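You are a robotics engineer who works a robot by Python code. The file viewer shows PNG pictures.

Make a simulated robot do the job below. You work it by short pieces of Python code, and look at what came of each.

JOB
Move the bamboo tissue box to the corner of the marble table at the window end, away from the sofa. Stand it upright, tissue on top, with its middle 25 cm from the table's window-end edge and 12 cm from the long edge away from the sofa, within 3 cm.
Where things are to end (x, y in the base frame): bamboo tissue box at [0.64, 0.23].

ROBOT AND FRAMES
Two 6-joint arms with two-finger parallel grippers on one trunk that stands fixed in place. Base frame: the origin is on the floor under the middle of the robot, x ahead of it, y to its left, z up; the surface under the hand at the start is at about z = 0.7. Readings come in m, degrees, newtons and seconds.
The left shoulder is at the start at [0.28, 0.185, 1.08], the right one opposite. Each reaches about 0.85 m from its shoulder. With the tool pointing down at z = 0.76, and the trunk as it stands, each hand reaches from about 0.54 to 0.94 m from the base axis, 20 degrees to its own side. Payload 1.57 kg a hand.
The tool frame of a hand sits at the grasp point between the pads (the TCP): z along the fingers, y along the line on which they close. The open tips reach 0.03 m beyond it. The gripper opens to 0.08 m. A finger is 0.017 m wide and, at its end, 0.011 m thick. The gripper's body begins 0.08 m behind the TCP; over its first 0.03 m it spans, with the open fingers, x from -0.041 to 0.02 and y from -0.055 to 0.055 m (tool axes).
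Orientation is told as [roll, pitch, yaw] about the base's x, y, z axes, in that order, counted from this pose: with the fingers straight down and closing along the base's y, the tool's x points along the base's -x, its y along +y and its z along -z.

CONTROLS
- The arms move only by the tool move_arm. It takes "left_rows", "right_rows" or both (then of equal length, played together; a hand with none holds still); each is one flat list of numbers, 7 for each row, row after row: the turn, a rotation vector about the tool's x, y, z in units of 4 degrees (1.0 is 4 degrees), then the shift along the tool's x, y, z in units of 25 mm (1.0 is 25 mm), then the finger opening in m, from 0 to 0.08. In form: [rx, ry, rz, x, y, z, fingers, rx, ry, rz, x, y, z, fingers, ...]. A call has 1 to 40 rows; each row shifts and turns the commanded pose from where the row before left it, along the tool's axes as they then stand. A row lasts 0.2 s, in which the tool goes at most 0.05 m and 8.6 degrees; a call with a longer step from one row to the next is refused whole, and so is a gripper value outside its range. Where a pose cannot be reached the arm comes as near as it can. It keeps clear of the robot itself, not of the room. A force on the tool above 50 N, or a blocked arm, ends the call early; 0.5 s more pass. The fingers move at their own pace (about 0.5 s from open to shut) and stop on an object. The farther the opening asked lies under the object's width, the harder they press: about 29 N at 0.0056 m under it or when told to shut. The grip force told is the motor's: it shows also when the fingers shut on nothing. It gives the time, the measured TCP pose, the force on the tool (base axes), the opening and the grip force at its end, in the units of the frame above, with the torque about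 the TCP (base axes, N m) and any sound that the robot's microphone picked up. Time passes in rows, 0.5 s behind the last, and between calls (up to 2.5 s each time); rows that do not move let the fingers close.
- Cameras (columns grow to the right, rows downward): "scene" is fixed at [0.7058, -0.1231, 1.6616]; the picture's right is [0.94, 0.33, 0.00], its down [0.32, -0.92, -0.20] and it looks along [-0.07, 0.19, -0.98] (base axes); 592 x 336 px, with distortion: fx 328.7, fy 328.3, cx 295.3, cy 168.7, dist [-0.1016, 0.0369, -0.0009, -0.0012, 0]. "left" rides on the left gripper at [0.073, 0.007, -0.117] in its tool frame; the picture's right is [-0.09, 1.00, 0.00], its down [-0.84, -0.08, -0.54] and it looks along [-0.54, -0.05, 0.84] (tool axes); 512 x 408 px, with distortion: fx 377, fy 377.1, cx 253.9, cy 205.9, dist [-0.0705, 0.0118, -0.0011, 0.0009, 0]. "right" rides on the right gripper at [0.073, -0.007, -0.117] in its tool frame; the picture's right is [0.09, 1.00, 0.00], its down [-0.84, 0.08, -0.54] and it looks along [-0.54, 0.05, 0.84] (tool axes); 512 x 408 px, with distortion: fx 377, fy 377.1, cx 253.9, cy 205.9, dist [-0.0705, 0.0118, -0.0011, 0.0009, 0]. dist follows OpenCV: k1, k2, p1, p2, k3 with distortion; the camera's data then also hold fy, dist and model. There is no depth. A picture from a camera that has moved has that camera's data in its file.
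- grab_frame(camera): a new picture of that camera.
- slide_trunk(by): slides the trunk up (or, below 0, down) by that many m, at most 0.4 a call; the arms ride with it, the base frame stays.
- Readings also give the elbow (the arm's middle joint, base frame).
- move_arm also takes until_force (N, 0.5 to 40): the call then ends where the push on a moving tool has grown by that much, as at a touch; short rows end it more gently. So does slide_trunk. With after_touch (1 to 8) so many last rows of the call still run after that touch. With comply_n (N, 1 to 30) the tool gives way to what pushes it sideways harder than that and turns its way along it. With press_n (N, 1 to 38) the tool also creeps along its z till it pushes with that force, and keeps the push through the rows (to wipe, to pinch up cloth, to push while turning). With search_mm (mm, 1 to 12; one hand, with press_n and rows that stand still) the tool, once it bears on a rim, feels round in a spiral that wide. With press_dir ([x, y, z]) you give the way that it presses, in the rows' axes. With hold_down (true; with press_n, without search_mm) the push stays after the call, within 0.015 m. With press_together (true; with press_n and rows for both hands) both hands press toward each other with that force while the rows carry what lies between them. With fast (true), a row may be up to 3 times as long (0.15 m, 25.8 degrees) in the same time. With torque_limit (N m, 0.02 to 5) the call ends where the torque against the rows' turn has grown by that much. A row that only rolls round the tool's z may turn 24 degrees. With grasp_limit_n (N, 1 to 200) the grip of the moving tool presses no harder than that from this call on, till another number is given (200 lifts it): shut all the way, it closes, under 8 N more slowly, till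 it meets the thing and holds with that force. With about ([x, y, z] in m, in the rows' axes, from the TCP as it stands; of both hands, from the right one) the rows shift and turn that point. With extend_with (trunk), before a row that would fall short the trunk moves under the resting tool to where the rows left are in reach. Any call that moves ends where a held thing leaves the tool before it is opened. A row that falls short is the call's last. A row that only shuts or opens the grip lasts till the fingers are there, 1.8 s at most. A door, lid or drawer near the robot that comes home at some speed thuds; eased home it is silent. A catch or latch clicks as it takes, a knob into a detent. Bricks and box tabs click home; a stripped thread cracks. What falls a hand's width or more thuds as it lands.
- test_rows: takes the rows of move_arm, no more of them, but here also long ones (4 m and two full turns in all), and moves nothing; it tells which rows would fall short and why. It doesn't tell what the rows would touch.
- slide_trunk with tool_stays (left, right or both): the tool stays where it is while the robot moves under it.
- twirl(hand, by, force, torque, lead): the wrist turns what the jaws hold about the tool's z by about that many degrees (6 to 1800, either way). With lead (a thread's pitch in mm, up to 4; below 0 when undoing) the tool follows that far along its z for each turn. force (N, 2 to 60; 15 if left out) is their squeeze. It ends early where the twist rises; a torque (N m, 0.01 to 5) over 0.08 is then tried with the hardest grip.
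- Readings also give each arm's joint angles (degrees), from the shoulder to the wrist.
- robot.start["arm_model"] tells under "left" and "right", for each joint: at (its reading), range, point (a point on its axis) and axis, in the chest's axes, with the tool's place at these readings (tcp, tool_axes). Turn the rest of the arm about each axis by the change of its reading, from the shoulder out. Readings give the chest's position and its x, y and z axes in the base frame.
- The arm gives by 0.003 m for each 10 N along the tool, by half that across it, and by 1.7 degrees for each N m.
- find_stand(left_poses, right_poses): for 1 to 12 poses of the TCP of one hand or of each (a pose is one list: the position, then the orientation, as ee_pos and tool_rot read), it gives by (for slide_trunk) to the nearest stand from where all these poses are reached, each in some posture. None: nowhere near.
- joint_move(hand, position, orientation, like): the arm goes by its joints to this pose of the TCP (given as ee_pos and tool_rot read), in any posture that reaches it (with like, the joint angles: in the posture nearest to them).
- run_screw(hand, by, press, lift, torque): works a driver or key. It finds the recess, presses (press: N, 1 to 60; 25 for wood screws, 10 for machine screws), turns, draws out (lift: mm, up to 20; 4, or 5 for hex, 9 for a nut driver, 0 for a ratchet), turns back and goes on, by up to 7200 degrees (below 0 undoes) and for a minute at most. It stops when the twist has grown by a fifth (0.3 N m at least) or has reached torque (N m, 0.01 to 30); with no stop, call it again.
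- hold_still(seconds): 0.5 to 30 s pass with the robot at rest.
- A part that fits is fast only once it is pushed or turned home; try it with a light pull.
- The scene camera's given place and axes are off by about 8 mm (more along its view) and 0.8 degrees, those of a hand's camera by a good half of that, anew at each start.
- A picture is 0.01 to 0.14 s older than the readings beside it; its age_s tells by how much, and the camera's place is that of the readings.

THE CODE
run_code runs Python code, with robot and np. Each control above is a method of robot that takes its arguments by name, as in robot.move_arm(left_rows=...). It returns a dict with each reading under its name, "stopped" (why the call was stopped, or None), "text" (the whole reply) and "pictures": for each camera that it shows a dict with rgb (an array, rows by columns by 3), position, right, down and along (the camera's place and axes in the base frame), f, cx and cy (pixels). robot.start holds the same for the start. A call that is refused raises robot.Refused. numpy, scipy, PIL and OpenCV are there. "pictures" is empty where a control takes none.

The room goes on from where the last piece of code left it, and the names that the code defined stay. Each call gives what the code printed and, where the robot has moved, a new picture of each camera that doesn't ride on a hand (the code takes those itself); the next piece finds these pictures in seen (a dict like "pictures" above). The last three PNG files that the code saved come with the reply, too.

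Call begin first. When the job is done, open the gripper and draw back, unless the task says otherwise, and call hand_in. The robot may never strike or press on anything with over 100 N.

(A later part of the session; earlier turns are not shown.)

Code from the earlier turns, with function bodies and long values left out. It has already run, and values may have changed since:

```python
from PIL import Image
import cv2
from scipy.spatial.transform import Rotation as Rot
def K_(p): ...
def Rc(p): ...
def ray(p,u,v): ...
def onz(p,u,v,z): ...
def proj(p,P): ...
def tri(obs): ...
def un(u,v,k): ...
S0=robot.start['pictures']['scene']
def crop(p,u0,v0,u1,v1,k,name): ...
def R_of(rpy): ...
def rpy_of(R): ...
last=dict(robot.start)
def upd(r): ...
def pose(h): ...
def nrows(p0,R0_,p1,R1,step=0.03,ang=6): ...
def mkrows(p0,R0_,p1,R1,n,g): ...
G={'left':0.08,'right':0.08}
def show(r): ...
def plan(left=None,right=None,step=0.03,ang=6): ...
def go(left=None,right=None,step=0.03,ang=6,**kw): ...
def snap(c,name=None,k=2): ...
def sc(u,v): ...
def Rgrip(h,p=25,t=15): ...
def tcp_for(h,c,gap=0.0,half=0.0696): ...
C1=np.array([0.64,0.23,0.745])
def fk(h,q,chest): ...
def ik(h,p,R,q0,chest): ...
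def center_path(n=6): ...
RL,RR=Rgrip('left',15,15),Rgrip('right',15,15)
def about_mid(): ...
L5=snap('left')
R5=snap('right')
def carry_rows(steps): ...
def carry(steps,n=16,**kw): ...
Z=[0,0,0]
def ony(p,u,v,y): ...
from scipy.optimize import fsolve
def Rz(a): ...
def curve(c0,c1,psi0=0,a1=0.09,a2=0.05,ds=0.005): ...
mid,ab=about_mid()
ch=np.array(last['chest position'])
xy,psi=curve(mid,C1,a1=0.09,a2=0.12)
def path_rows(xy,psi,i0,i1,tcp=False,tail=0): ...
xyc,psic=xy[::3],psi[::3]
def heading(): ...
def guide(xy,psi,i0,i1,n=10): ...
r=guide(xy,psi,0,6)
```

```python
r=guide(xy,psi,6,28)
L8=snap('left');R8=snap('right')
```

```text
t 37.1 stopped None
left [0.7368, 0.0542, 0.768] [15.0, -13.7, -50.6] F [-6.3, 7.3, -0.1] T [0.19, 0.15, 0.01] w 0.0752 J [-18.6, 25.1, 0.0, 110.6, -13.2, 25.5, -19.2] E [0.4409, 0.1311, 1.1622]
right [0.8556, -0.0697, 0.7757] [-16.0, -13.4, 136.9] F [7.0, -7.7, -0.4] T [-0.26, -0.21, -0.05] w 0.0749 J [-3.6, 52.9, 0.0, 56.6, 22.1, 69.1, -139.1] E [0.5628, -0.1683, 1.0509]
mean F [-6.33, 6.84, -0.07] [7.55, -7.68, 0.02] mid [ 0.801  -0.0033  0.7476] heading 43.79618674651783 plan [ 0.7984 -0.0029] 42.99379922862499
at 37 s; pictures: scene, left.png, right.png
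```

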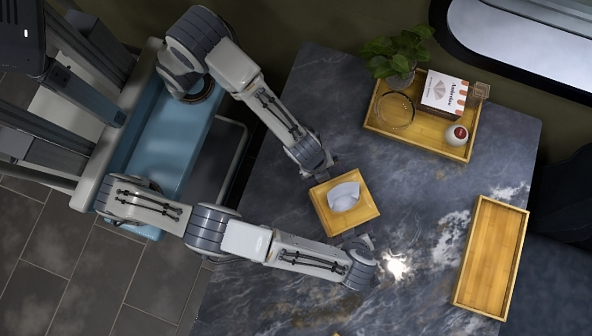

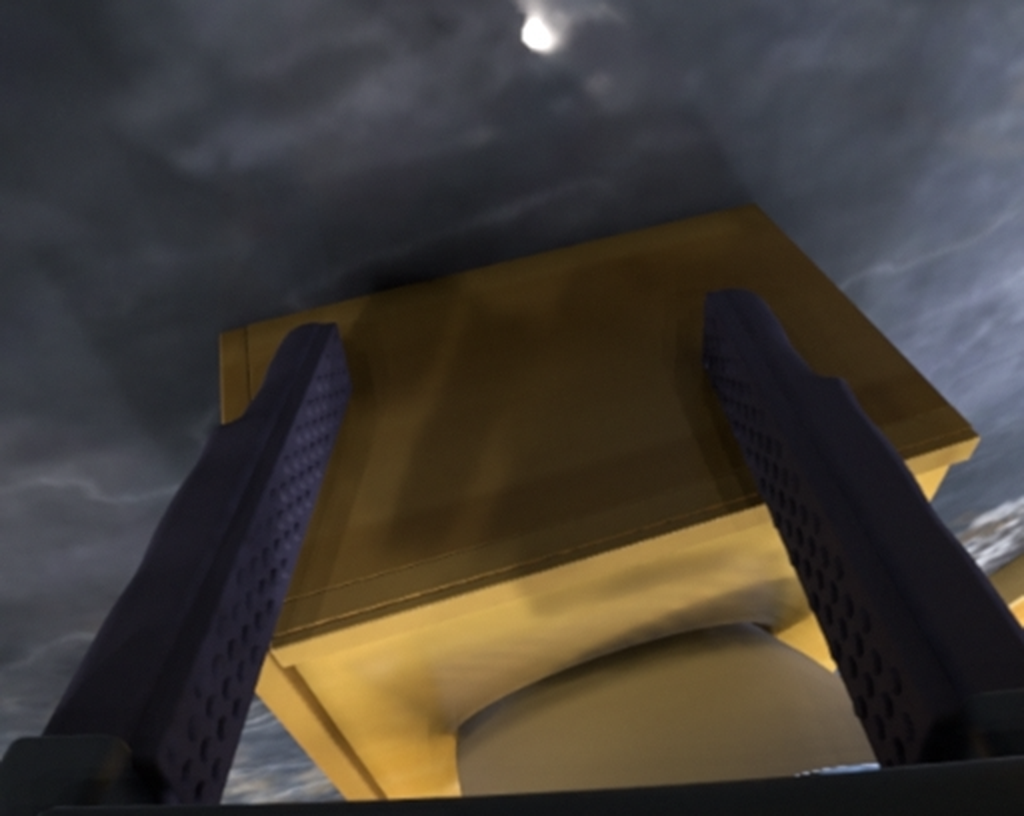

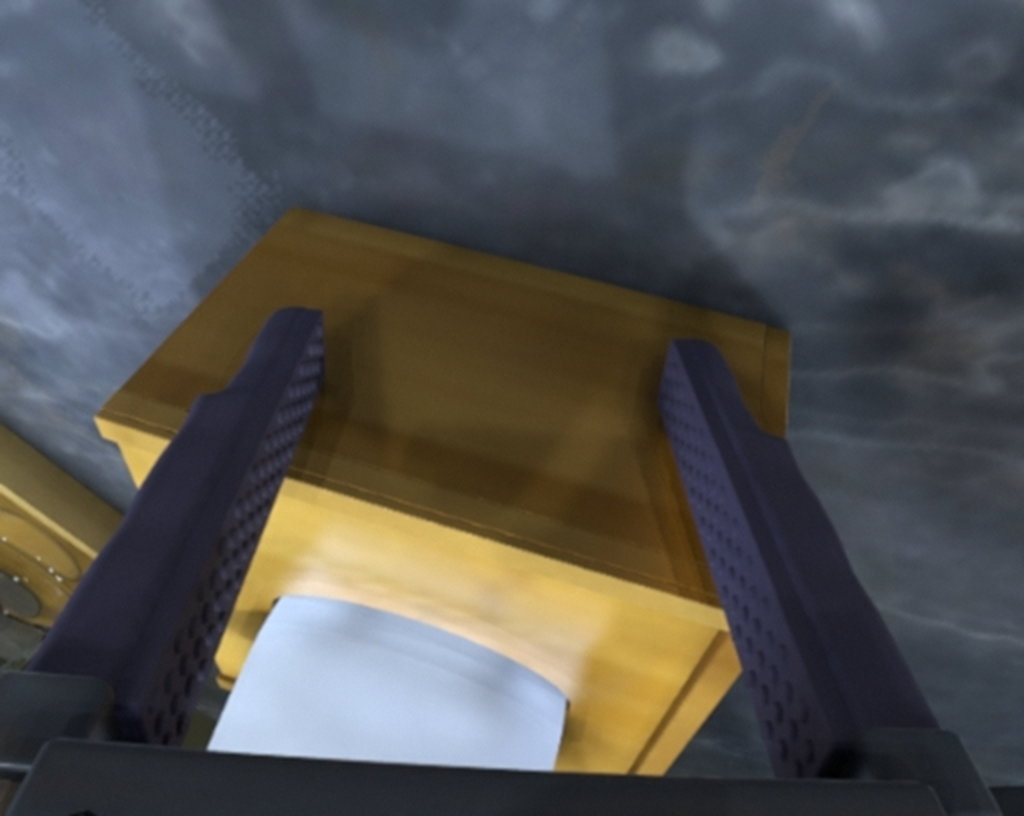

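```python
def boxc(L,lp,R,rp):
    P=np.array([onz(L,*un(u,v,2),0.70) for u,v in lp]+[onz(R,*un(u,v,2),0.70) for u,v in rp])
    d=(P[1]-P[0])+(P[3]-P[2]); return P.mean(0),np.degrees(np.arctan2(d[1],d[0]))
print('ref',boxc(L5,[(183,341),(722,206)],R5,[(824,345),(318,219)]))
c,a=boxc(L8,[(219,334),(753,203)],R8,[(791,332),(294,208)]); print(c,a)
m=about_mid()[0]; ex=Rz(43)@[1,0,0]
off=(c-m)@ex; print('off',off)
r=carry([list(ex*off/4)]*4+[Z]*2,n=10)
L9=snap('left');R9=snap('right')
```

```text
ref (array([ 0.8639, -0.1176,  0.7   ]), np.float64(0.3769638829439333))
[0.8046 0.0038 0.7   ] 43.23997833520986
off 0.007540297903655185
t 38.5 stopped None
left [0.7433, 0.0609, 0.7683] [15.0, -13.6, -50.4] F [-6.9, 6.8, 0.2] T [0.2, 0.2, 0.06] w 0.0752 J [-17.6, 25.6, 0.0, 109.6, -12.4, 25.9, -20.8] E [0.447, 0.13, 1.1609]
right [0.8603, -0.0638, 0.7753] [-15.9, -13.4, 136.9] F [6.8, -8.1, 0.3] T [-0.19, -0.19, -0.01] w 0.0749 J [-4.1, 54.5, 0.0, 53.5, 21.9, 70.4, -138.0] E [0.566, -0.1648, 1.0421]
mean F [-6.87, 7.04, 0.09] [7.17, -8.0, 0.13] mid [0.8066 0.003  0.7475]
at 39 s; pictures: scene, left.png, right.png
```

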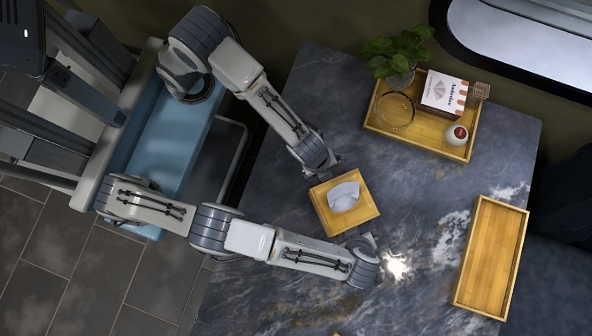

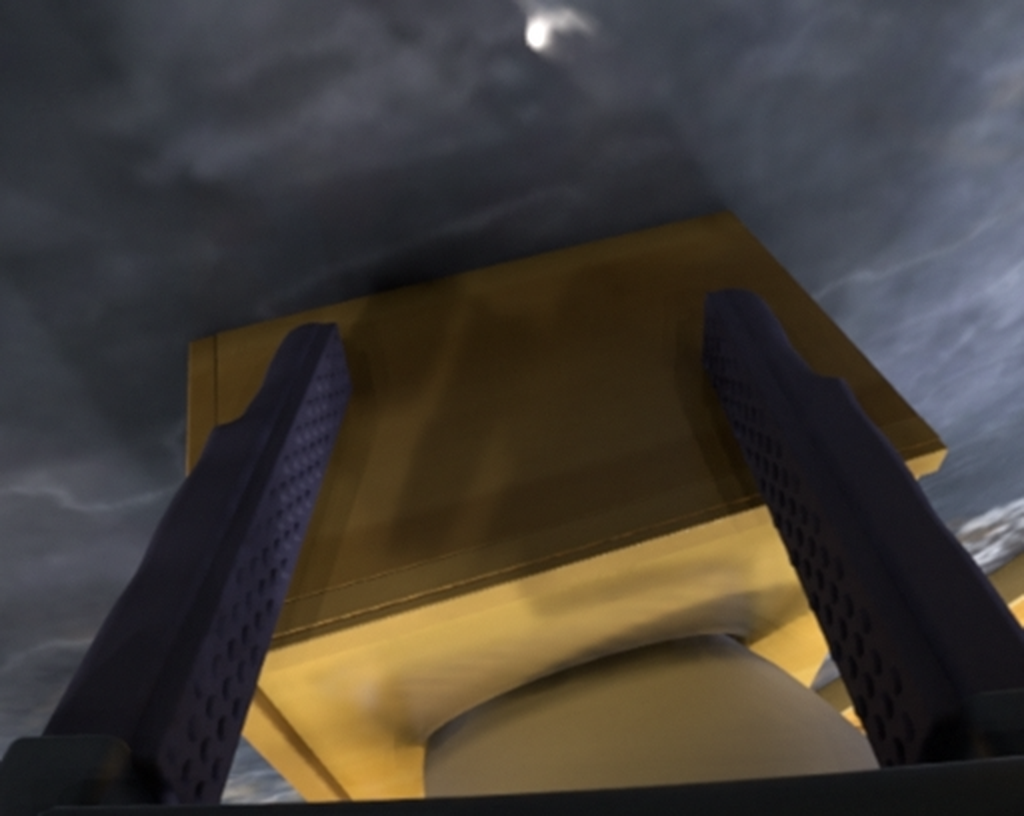

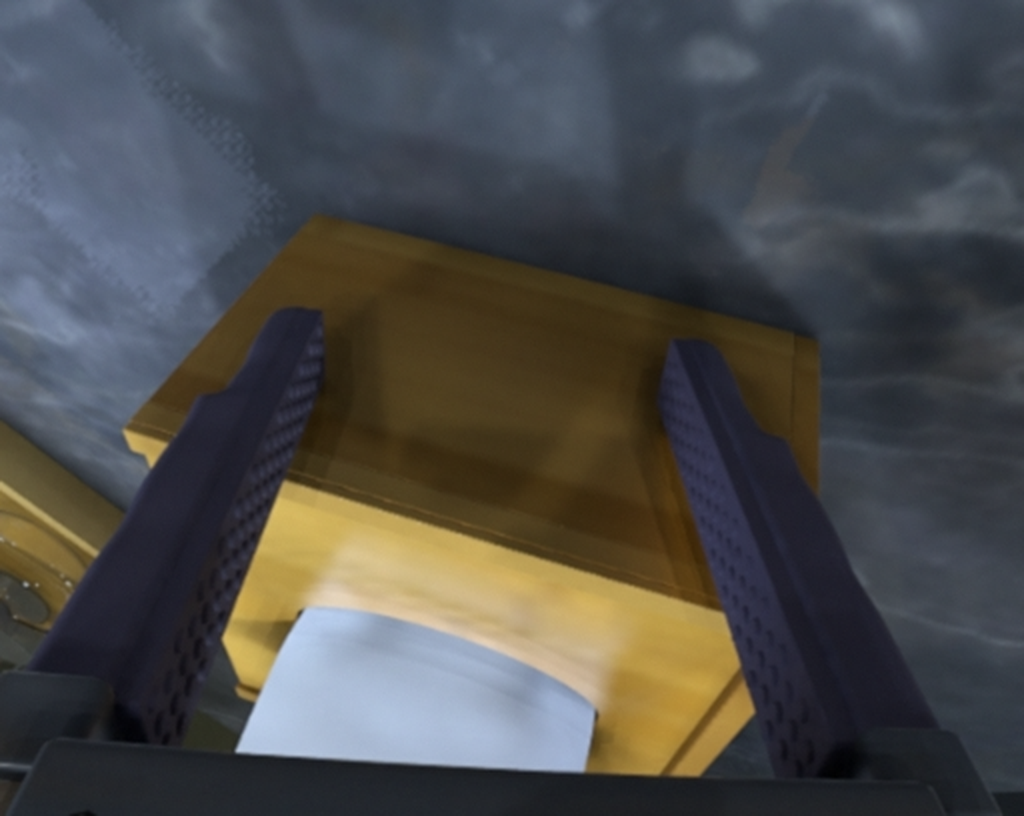

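```python
m=about_mid()[0]
xy,psi=curve(m,C1,psi0=43.2,a1=0.03,a2=0.11)
xyc,psic=xy[::3],psi[::3]
print(len(psi),robot.test_rows(**path_rows(xyc,psic,0,len(psic)-1,tcp=True))['text'])
r=guide(xy,psi,0,30)
L10=snap('left');R10=snap('right')
```

```text
peak heading 44.67076248845804 length 0.2893651852563604
59 every row is in reach
t 45.4 stopped None
left [0.6366, 0.1637, 0.7662] [14.9, -13.6, -49.0] F [-6.5, 6.9, -0.7] T [0.17, 0.17, 0.02] w 0.0752 J [-4.3, 9.4, 0.0, 136.6, -5.6, 13.9, -37.7] E [0.3661, 0.177, 1.1988]
right [0.7578, 0.0435, 0.7789] [-16.3, -13.5, 138.6] F [7.6, -7.3, 0.0] T [-0.21, -0.25, -0.06] w 0.0749 J [-17.2, 38.5, 0.0, 84.1, 25.2, 52.7, -133.9] E [0.5006, -0.1138, 1.1149]
mean F [-6.77, 6.89, 0.06] [7.38, -7.68, 0.27] mid [0.7019 0.1082 0.7483] heading 45.237346527665366 plan [0.7016 0.1097] 44.67076248845804
at 45 s; pictures: scene, left.png, right.png
```

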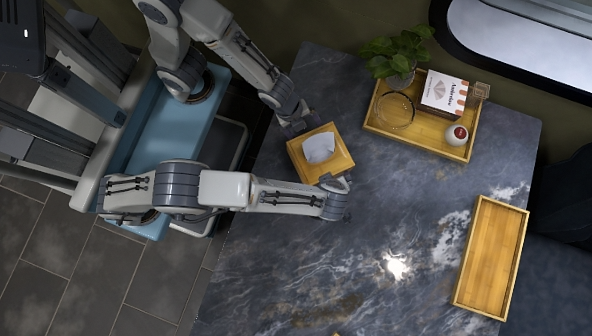

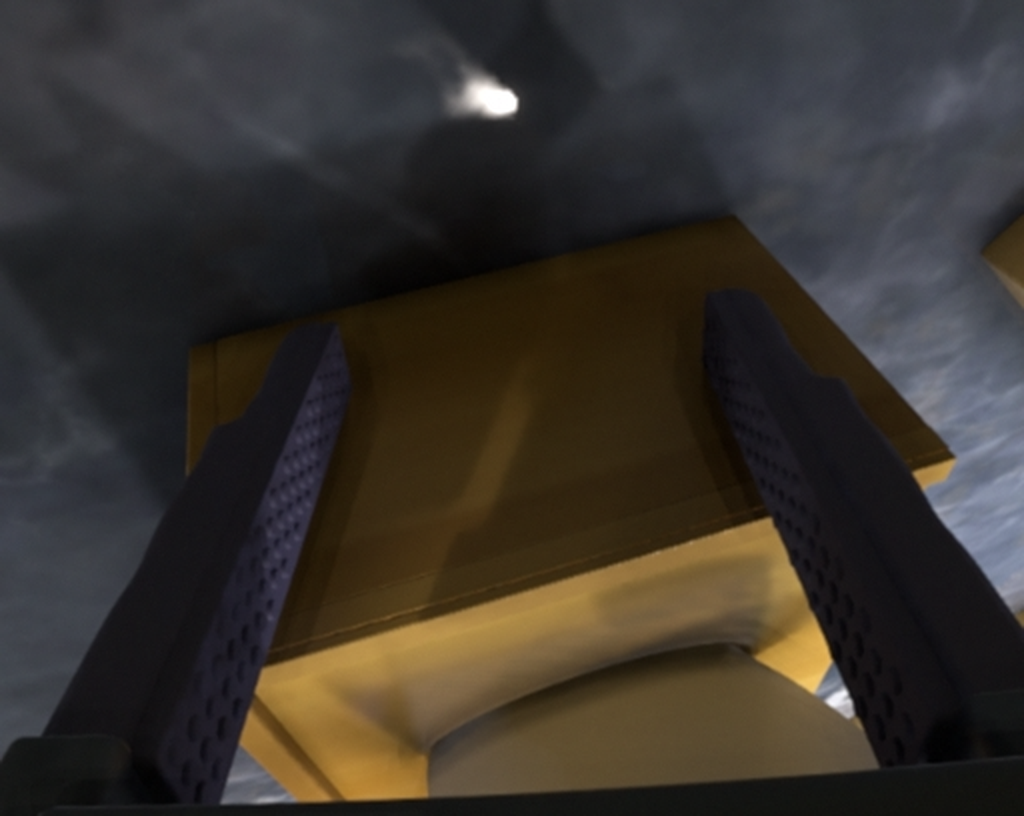

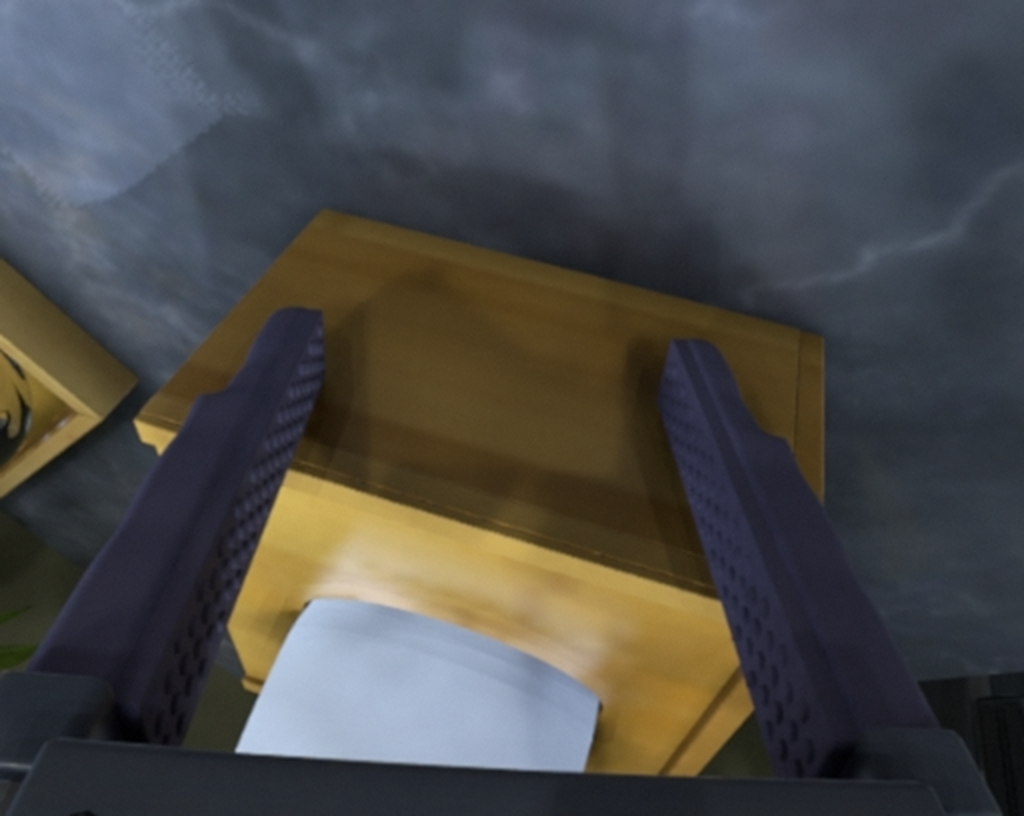

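```python
def level(n=10):
    out={}
    for h in ['left','right']:
        p,R=pose(h); d=np.array([0,0,0.772-p[2]])/3
        out[h+'_rows']=[float(x) for x in ([0,0,0]+list(R.T@d/0.025)+[0.075])*3+[0,0,0,0,0,0,0.075]*2]
    r=upd(robot.move_arm(**out,press_together=True,press_n=n,about=about_mid()[1])); show(r)
level()
m=about_mid()[0]
xy,psi=curve(m,C1+[0.005,0,0],psi0=44.8,a1=0.02,a2=0.11)
print(len(psi))
r=guide(xy,psi,0,len(psi)-9)
L11=snap('left');R11=snap('right')
sp=snap('scene','s.png'); crop(sp,220,0,420,200,5,'s.png')
```

```text
t 46.5 stopped None
left [0.6372, 0.164, 0.7722] [14.9, -13.6, -49.0] F [-6.3, 5.5, -0.3] T [0.14, 0.15, 0.0] w 0.0752 J [-4.2, 8.4, 0.0, 136.3, -5.1, 15.3, -38.3] E [0.3645, 0.1791, 1.1993]
right [0.7578, 0.0427, 0.7718] [-16.3, -13.5, 138.6] F [7.5, -7.3, -0.1] T [-0.22, -0.18, 0.0] w 0.0749 J [-17.2, 39.0, 0.0, 84.7, 25.6, 51.7, -134.4] E [0.5037, -0.1158, 1.1154]
peak heading 41.087472682148665 length 0.13875973673128422
29
t 51.4 stopped None
left [0.6214, 0.2708, 0.7719] [16.1, -13.8, -79.1] F [-2.6, 7.9, -0.3] T [0.23, 0.06, 0.0] w 0.0752 J [24.8, 11.0, 0.0, 133.0, 37.4, 28.3, -133.9] E [0.3707, 0.2267, 1.1961]
right [0.6646, 0.1051, 0.7736] [-15.6, -13.8, 108.7] F [2.8, -11.0, 0.3] T [-0.31, -0.06, 0.02] w 0.0749 J [-32.9, 26.0, 0.0, 108.1, 19.0, 28.6, -89.3] E [0.4299, -0.0924, 1.1616]
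mean F [-2.4, 9.21, 0.21] [3.11, -10.22, 0.07] mid [0.6494 0.1896 0.7486] heading 14.612428058980571 plan [0.6501 0.1908] 14.80853738267216
at 51 s; pictures: scene, left.png, right.png, s.png
```

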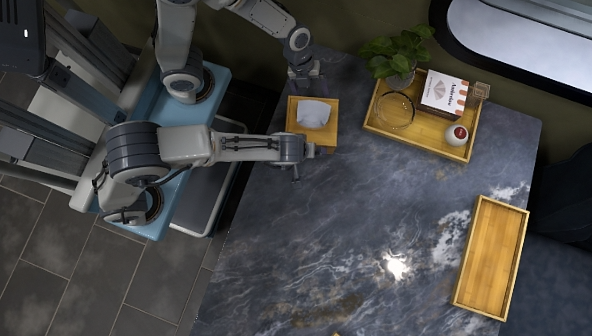

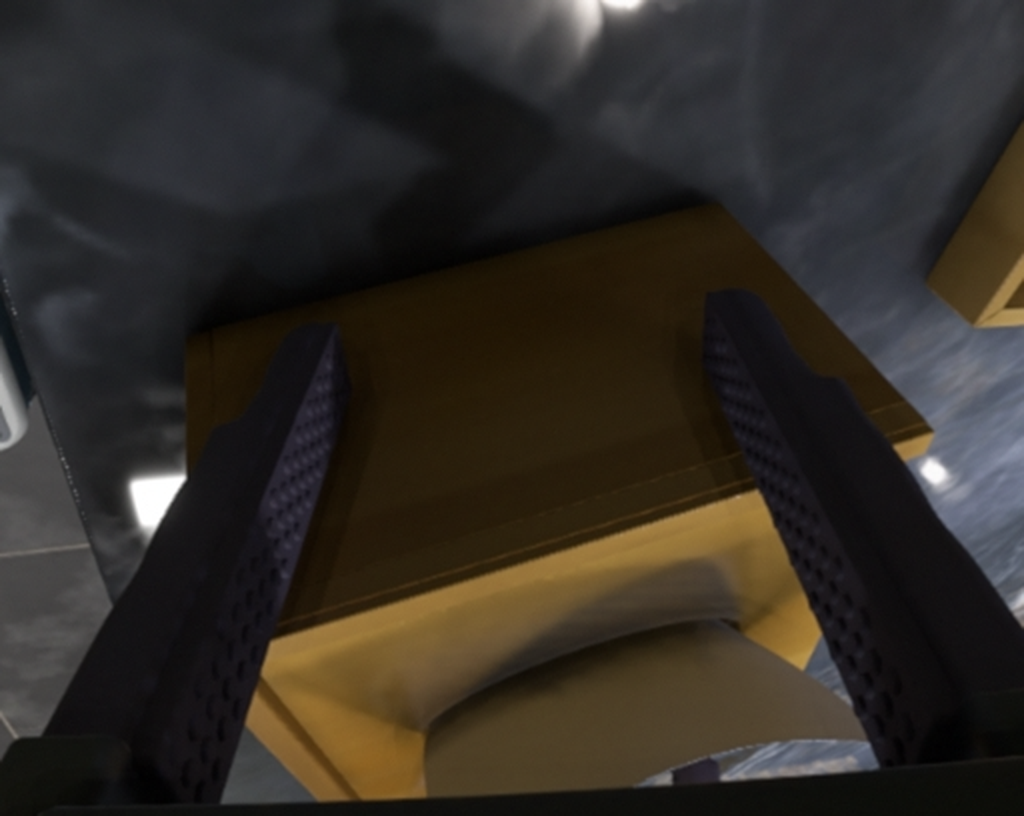

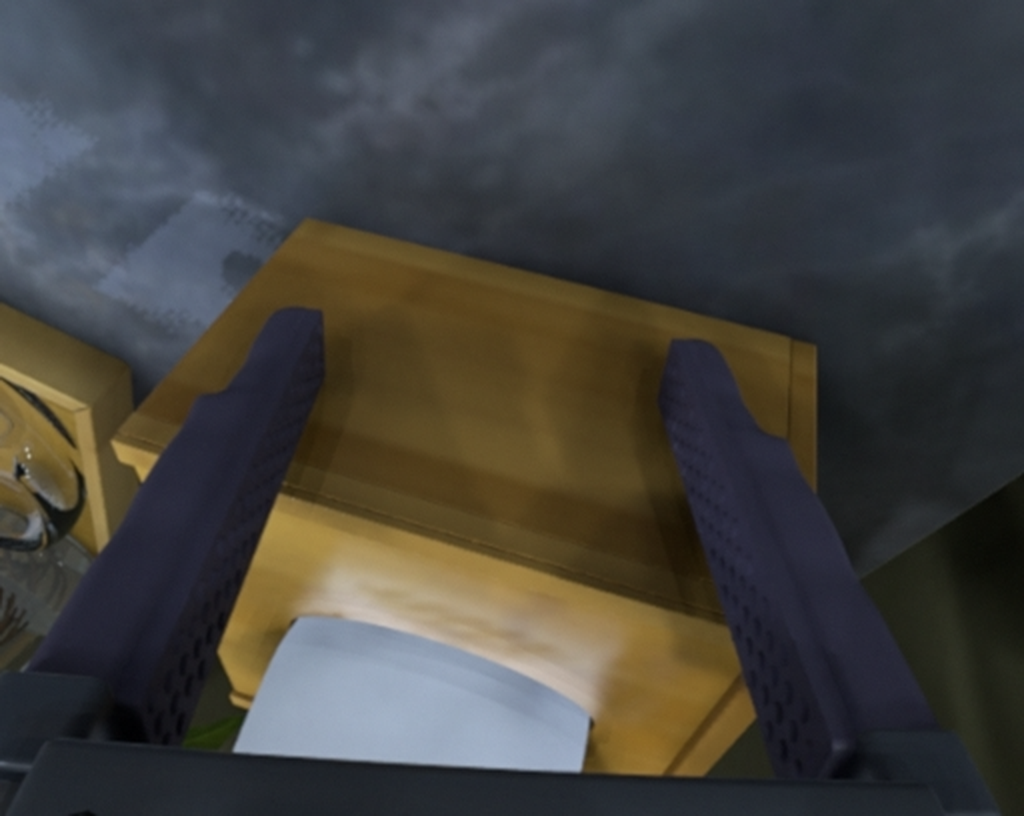

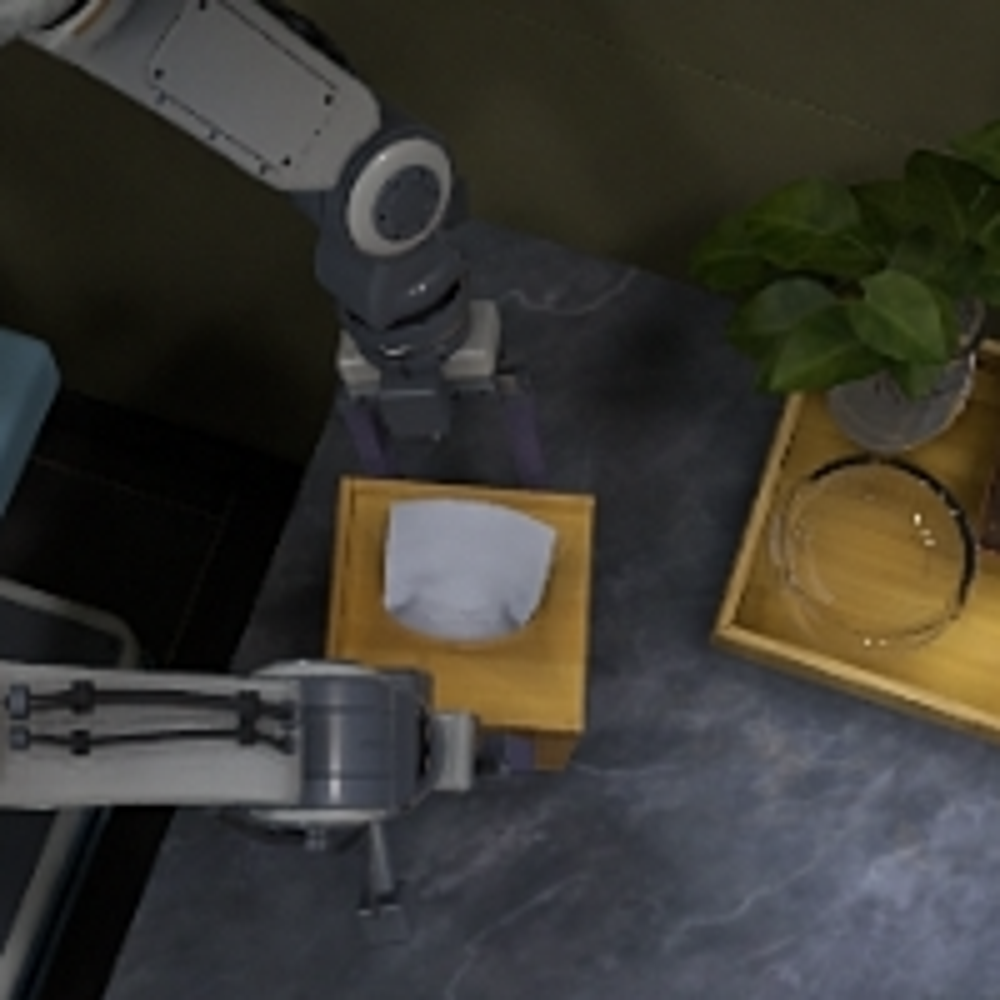

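```python
p,R=pose('right')
E=onz(sp,220+(385+.5)/5-.5,(942+.5)/5-.5,0.87); e=R.T@(E-p); print('camera end in tool frame',e)
far=(tcp_for('left',C1)+RL@np.array([max(e[0],0.10),0,-0.13]))[1]; print('left camera end y at goal',far)
c,a=boxc(L11,[(187,337),(717,203)],R11,[(818,345),(306,218)]); print(c,a,about_mid()[0])
if far<0.47:
    m=about_mid()[0]
    xy,psi=curve(m,C1+[0.001,0,0],psi0=15.0,a1=0.015,a2=0.02)
    print(np.round(psi,1))
    r=guide(xy,psi,0,len(psi)-1)
    L12=snap('left');R12=snap('right')
```

```text
camera end in tool frame [ 0.089  -0.0016 -0.1253]
left camera end y at goal 0.4452963612785622
[0.6498 0.1918 0.7   ] 14.842822290592919 [0.6494 0.1896 0.7486]
peak heading 15.680068669358043 length 0.04137663974067157
[15.  15.2 15.4 15.6 15.7 14.4 10.8  7.2  3.6  0. ]
t 54.0 stopped None
left [0.6332, 0.3157, 0.7711] [16.0, -13.6, -93.9] F [0.4, 8.8, -0.7] T [0.22, 0.0, 0.11] w 0.0752 J [32.2, 17.8, 0.0, 122.3, 33.1, 39.2, -149.9] E [0.3948, 0.2567, 1.1821]
right [0.6314, 0.1457, 0.7719] [-15.4, -13.4, 93.7] F [-0.3, -9.4, 0.5] T [-0.29, 0.02, -0.04] w 0.0749 J [-43.0, 25.2, 0.0, 109.3, 0.4, 25.2, -49.2] E [0.4044, -0.0684, 1.1615]
mean F [0.18, 9.12, -0.19] [0.12, -9.88, 0.23] mid [0.6389 0.2306 0.7473] heading -0.6066385252934959 plan [0.641 0.23 ] 0.0
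at 54 s; pictures: scene, left.png, right.png
```

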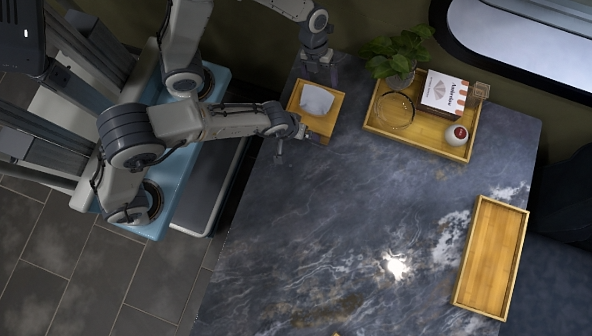

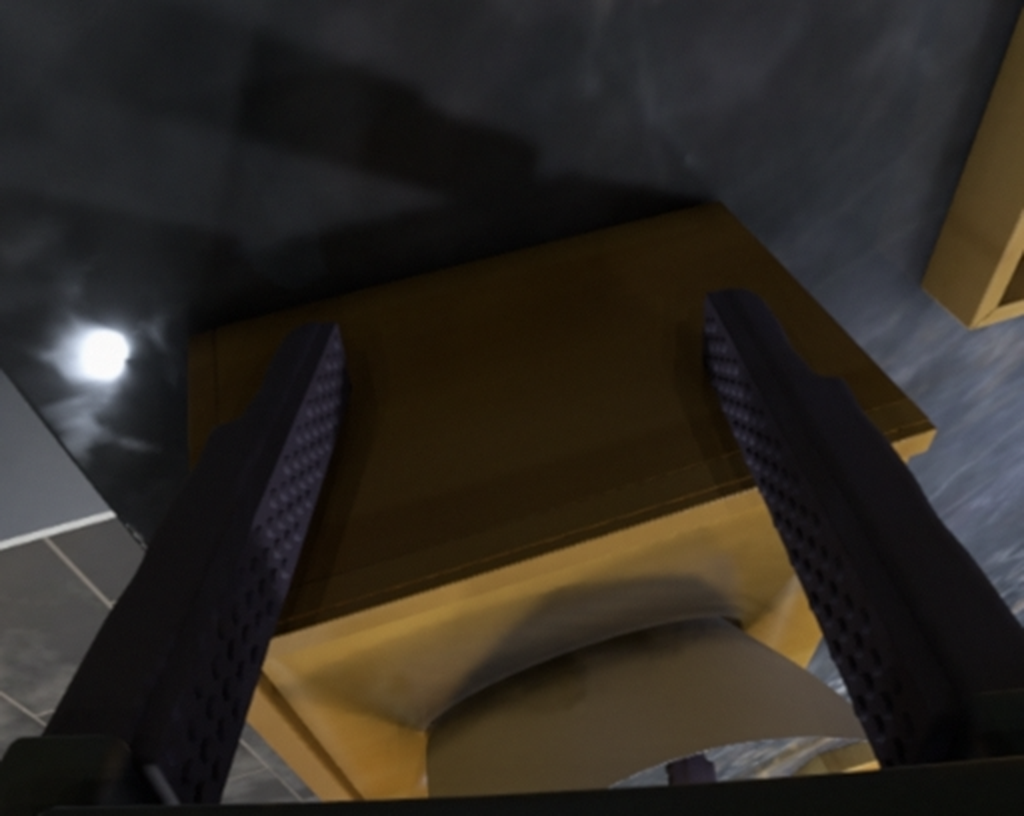

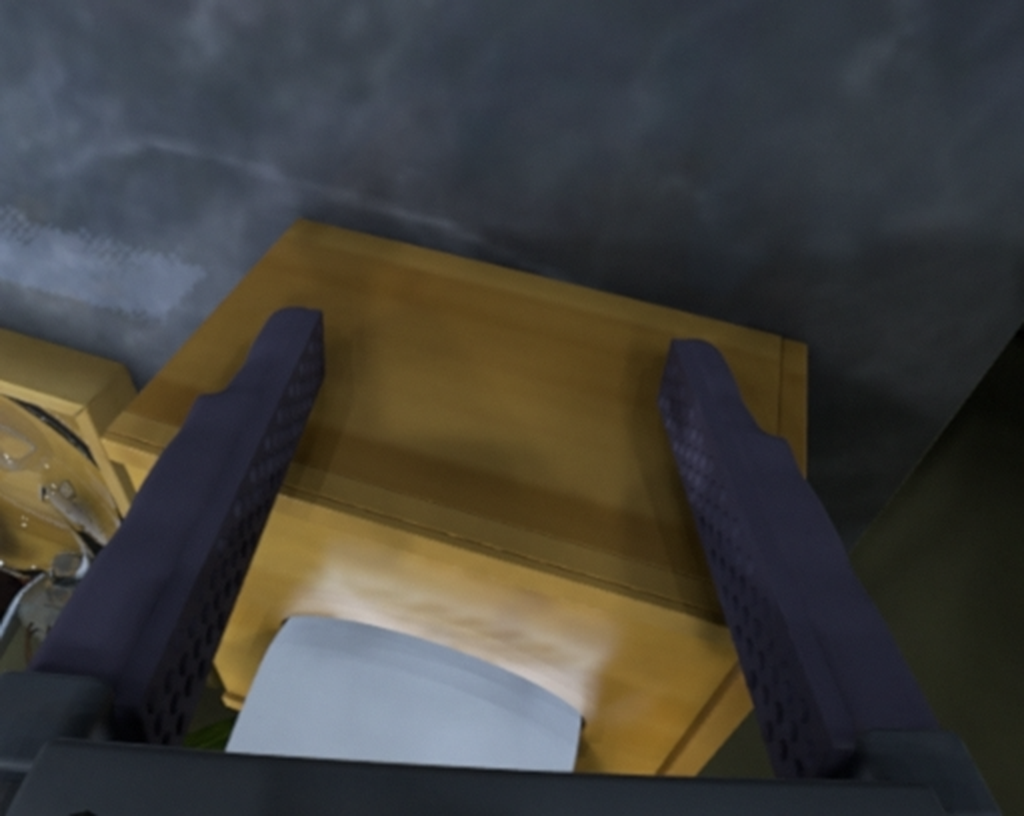

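```python
print(boxc(L12,[(189,337),(719,201)],R12,[(808,345),(300,219)]))
r=carry([Z]*5,n=3)
pl_,_=pose('left'); pr,_=pose('right')
r=go(left=(pl_+[0,0.010,0],None),right=(pr-[0,0.014,0],None),step=0.002)
pl_,_=pose('left'); pr,_=pose('right')
G['left']=G['right']=0.08
r=go(left=(pl_+[0,0,0.08],None),right=(pr+[0,-0.01,0.08],None),step=0.01)
r=upd(robot.slide_trunk(by=0.13)); show(r)
L13=snap('left');R13=snap('right')
```

```text
(array([0.6417, 0.2329, 0.7   ]), np.float64(0.09243383672592449))
t 55.2 stopped None
left [0.6332, 0.3158, 0.7715] [15.8, -14.0, -93.9] F [0.2, 2.9, 0.4] T [0.06, -0.03, 0.06] w 0.0752 J [32.5, 18.1, 0.0, 122.0, 33.2, 39.8, -150.3] E [0.3946, 0.2582, 1.1838]
right [0.6332, 0.1452, 0.7743] [-15.5, -13.8, 93.7] F [0.8, -3.7, 0.6] T [-0.08, -0.01, -0.01] w 0.0749 J [-42.8, 25.1, 0.0, 109.5, 1.3, 24.7, -50.1] E [0.406, -0.0685, 1.1632]
mean F [0.11, 4.81, 0.05] [0.04, -6.29, 0.02] mid [0.6398 0.2304 0.7488]
t 57.4 stopped None
left [0.6346, 0.3274, 0.77] [15.9, -14.3, -94.1] F [-0.3, 0.1, -0.3] T [-0.01, 0.03, -0.01] w 0.0752 J [33.8, 19.0, 0.0, 120.7, 32.9, 40.8, -151.2] E [0.399, 0.2661, 1.1808]
right [0.633, 0.133, 0.7734] [-15.8, -14.1, 93.8] F [-0.6, -0.3, 0.2] T [-0.01, 0.0, -0.03] w 0.0749 J [-41.3, 23.8, 0.0, 111.8, 3.1, 23.5, -53.1] E [0.4047, -0.0752, 1.1697]
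t 59.6 stopped None
left [0.633, 0.3267, 0.8508] [15.9, -14.2, -94.0] F [-0.8, 1.0, -0.2] T [-0.01, 0.03, -0.03] w 0.0799 J [33.9, 10.8, 0.0, 113.6, 26.0, 54.2, -141.1] E [0.3606, 0.2389, 1.1959]
right [0.6339, 0.1227, 0.854] [-15.7, -14.2, 93.3] F [0.5, -0.2, 0.5] T [0.04, 0.0, 0.0] w 0.0799 J [-40.3, 15.4, 0.0, 106.5, 2.3, 37.1, -52.6] E [0.3713, -0.1065, 1.1863]
t 61.8 stopped None
left [0.6346, 0.3281, 0.9813] [15.9, -14.3, -94.2] F [-0.2, 0.0, -0.9] T [-0.01, 0.0, -0.01] w 0.0799 J [33.9, 10.6, 0.0, 113.3, 25.8, 54.8, -140.9] E [0.3573, 0.238, 1.3237]
right [0.6325, 0.1217, 0.9814] [-15.7, -14.2, 93.3] F [-0.5, 0.0, 0.4] T [0.03, 0.0, 0.0] w 0.0799 J [-40.3, 15.2, 0.0, 106.2, 2.3, 37.6, -52.6] E [0.3709, -0.1066, 1.3148]
at 62 s; pictures: scene, left.png, right.png
```

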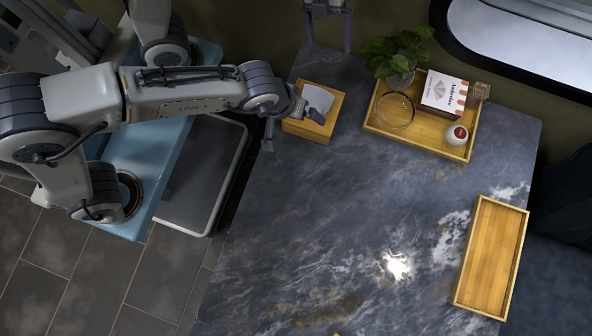

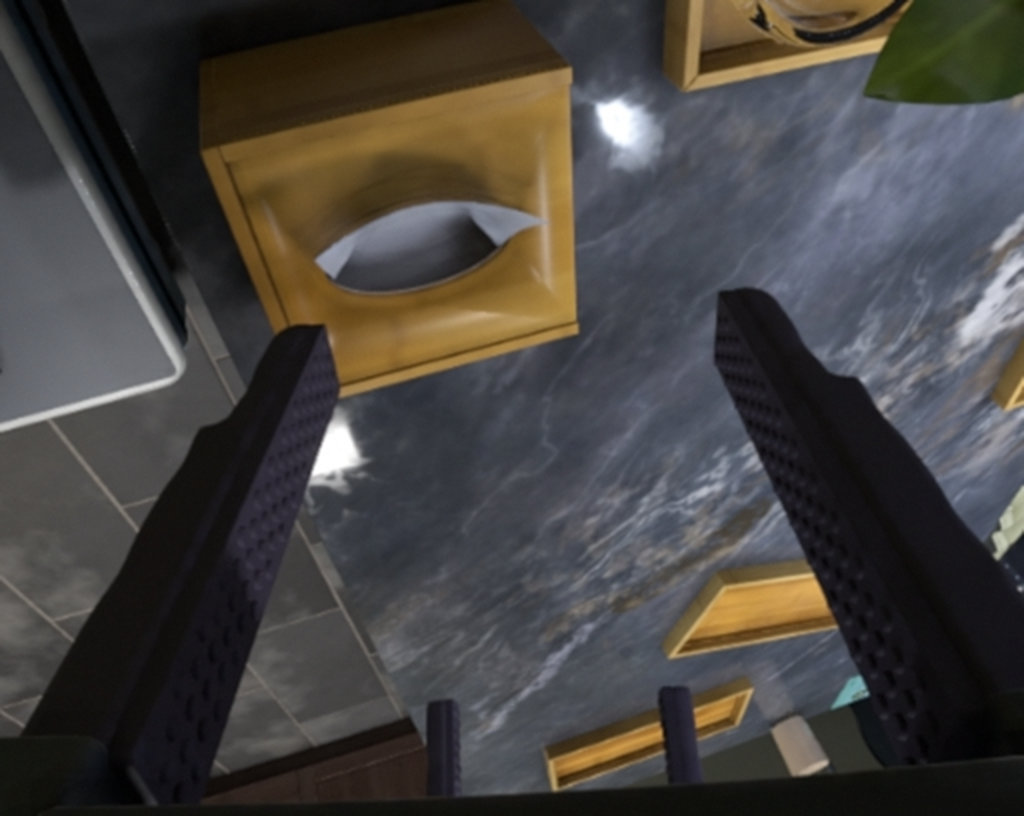

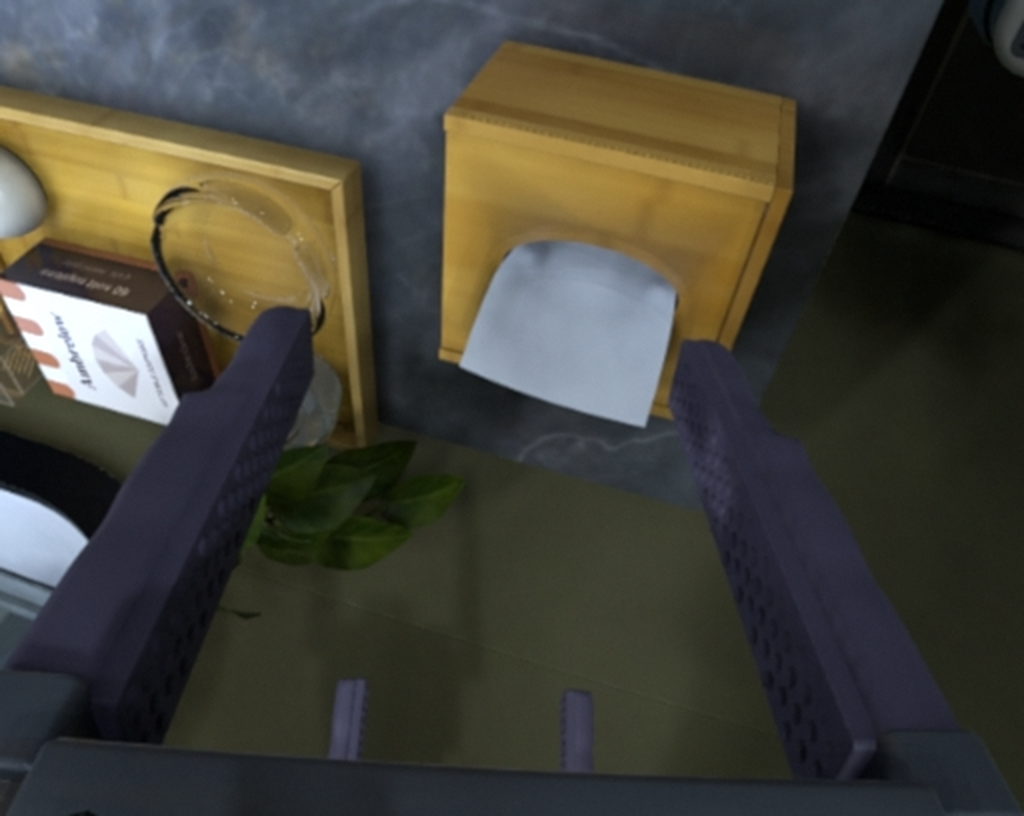

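```python
r=go(left=([0.60,0.29,1.03],None),right=([0.63,-0.17,1.0],None),step=0.02)
r=go(left=([0.57,0.27,1.05],[0,0,0]),right=([0.60,-0.19,1.0],[0,0,0]),step=0.02)
SF=snap('scene','s.png',3)
crop(SF,250,20,410,180,6,'a.png')
d=np.abs(cv2.GaussianBlur(SF['rgb'],(3,3),0).astype(int)-cv2.GaussianBlur(S0['rgb'],(3,3),0).astype(int)).max(2)
Image.fromarray(np.clip(d*3,0,255).astype('uint8')).resize((1184,672)).save('diff.png')
print('L top',[onz(L13,*un(u,v,2),0.79) for u,v in [(201,150),(572,67),(578,333)]],'edge',[onz(L13,*un(u,v,2),0.70) for u,v in [(180,275),(405,712)]])
print('R top',[onz(R13,*un(u,v,2),0.79) for u,v in [(794,190),(445,114),(439,358)]],'edge',[onz(R13,*un(u,v,2),0.70) for u,v in [(940,5),(850,212),(520,461),(700,510)]])
```

```text
t 65.2 stopped None
left [0.5975, 0.2885, 1.0289] [16.0, -14.2, -94.0] F [-0.4, -0.1, 0.5] T [0.02, -0.01, -0.03] w 0.0799 J [31.8, -1.0, 0.0, 117.4, 23.8, 60.7, -135.1] E [0.3073, 0.2023, 1.3359]
right [0.6341, -0.1692, 1.0022] [-15.7, -14.3, 93.4] F [0.4, -0.6, -0.4] T [-0.03, 0.02, -0.01] w 0.0799 J [7.8, -0.5, 0.0, 122.2, 22.8, 47.4, -113.1] E [0.3105, -0.1892, 1.3353]
t 68.8 stopped None
left [0.57, 0.2704, 1.0504] [-0.2, 0.1, -0.1] F [0.2, 0.6, -0.6] T [0.02, -0.01, -0.02] w 0.0799 J [16.4, -3.3, 0.0, 112.4, 0.0, 71.2, -16.5] E [0.2986, 0.1917, 1.3381]
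right [0.599, -0.191, 1.0005] [0.0, 0.4, 0.1] F [-0.2, -0.4, -0.1] T [-0.01, 0.01, 0.02] w 0.0799 J [1.1, 2.1, 0.0, 116.6, 0.0, 61.6, -1.3] E [0.3255, -0.1833, 1.3358]
L top [array([0.5685, 0.2999, 0.79  ]), array([0.7153, 0.2992, 0.79  ]), array([0.7142, 0.1576, 0.79  ])] edge [array([0.5168, 0.194 , 0.7   ]), array([ 0.5163, -0.449 ,  0.7   ])]
R top [array([0.5692, 0.168 , 0.79  ]), array([0.7148, 0.1686, 0.79  ]), array([0.7154, 0.3097, 0.79  ])] edge [array([0.5257, 0.116 , 0.7   ]), array([0.5244, 0.2187, 0.7   ]), array([0.6773, 0.4892, 0.7   ]), array([0.5316, 0.4874, 0.7   ])]
at 69 s; pictures: scene, s.png, a.png, diff.png
```

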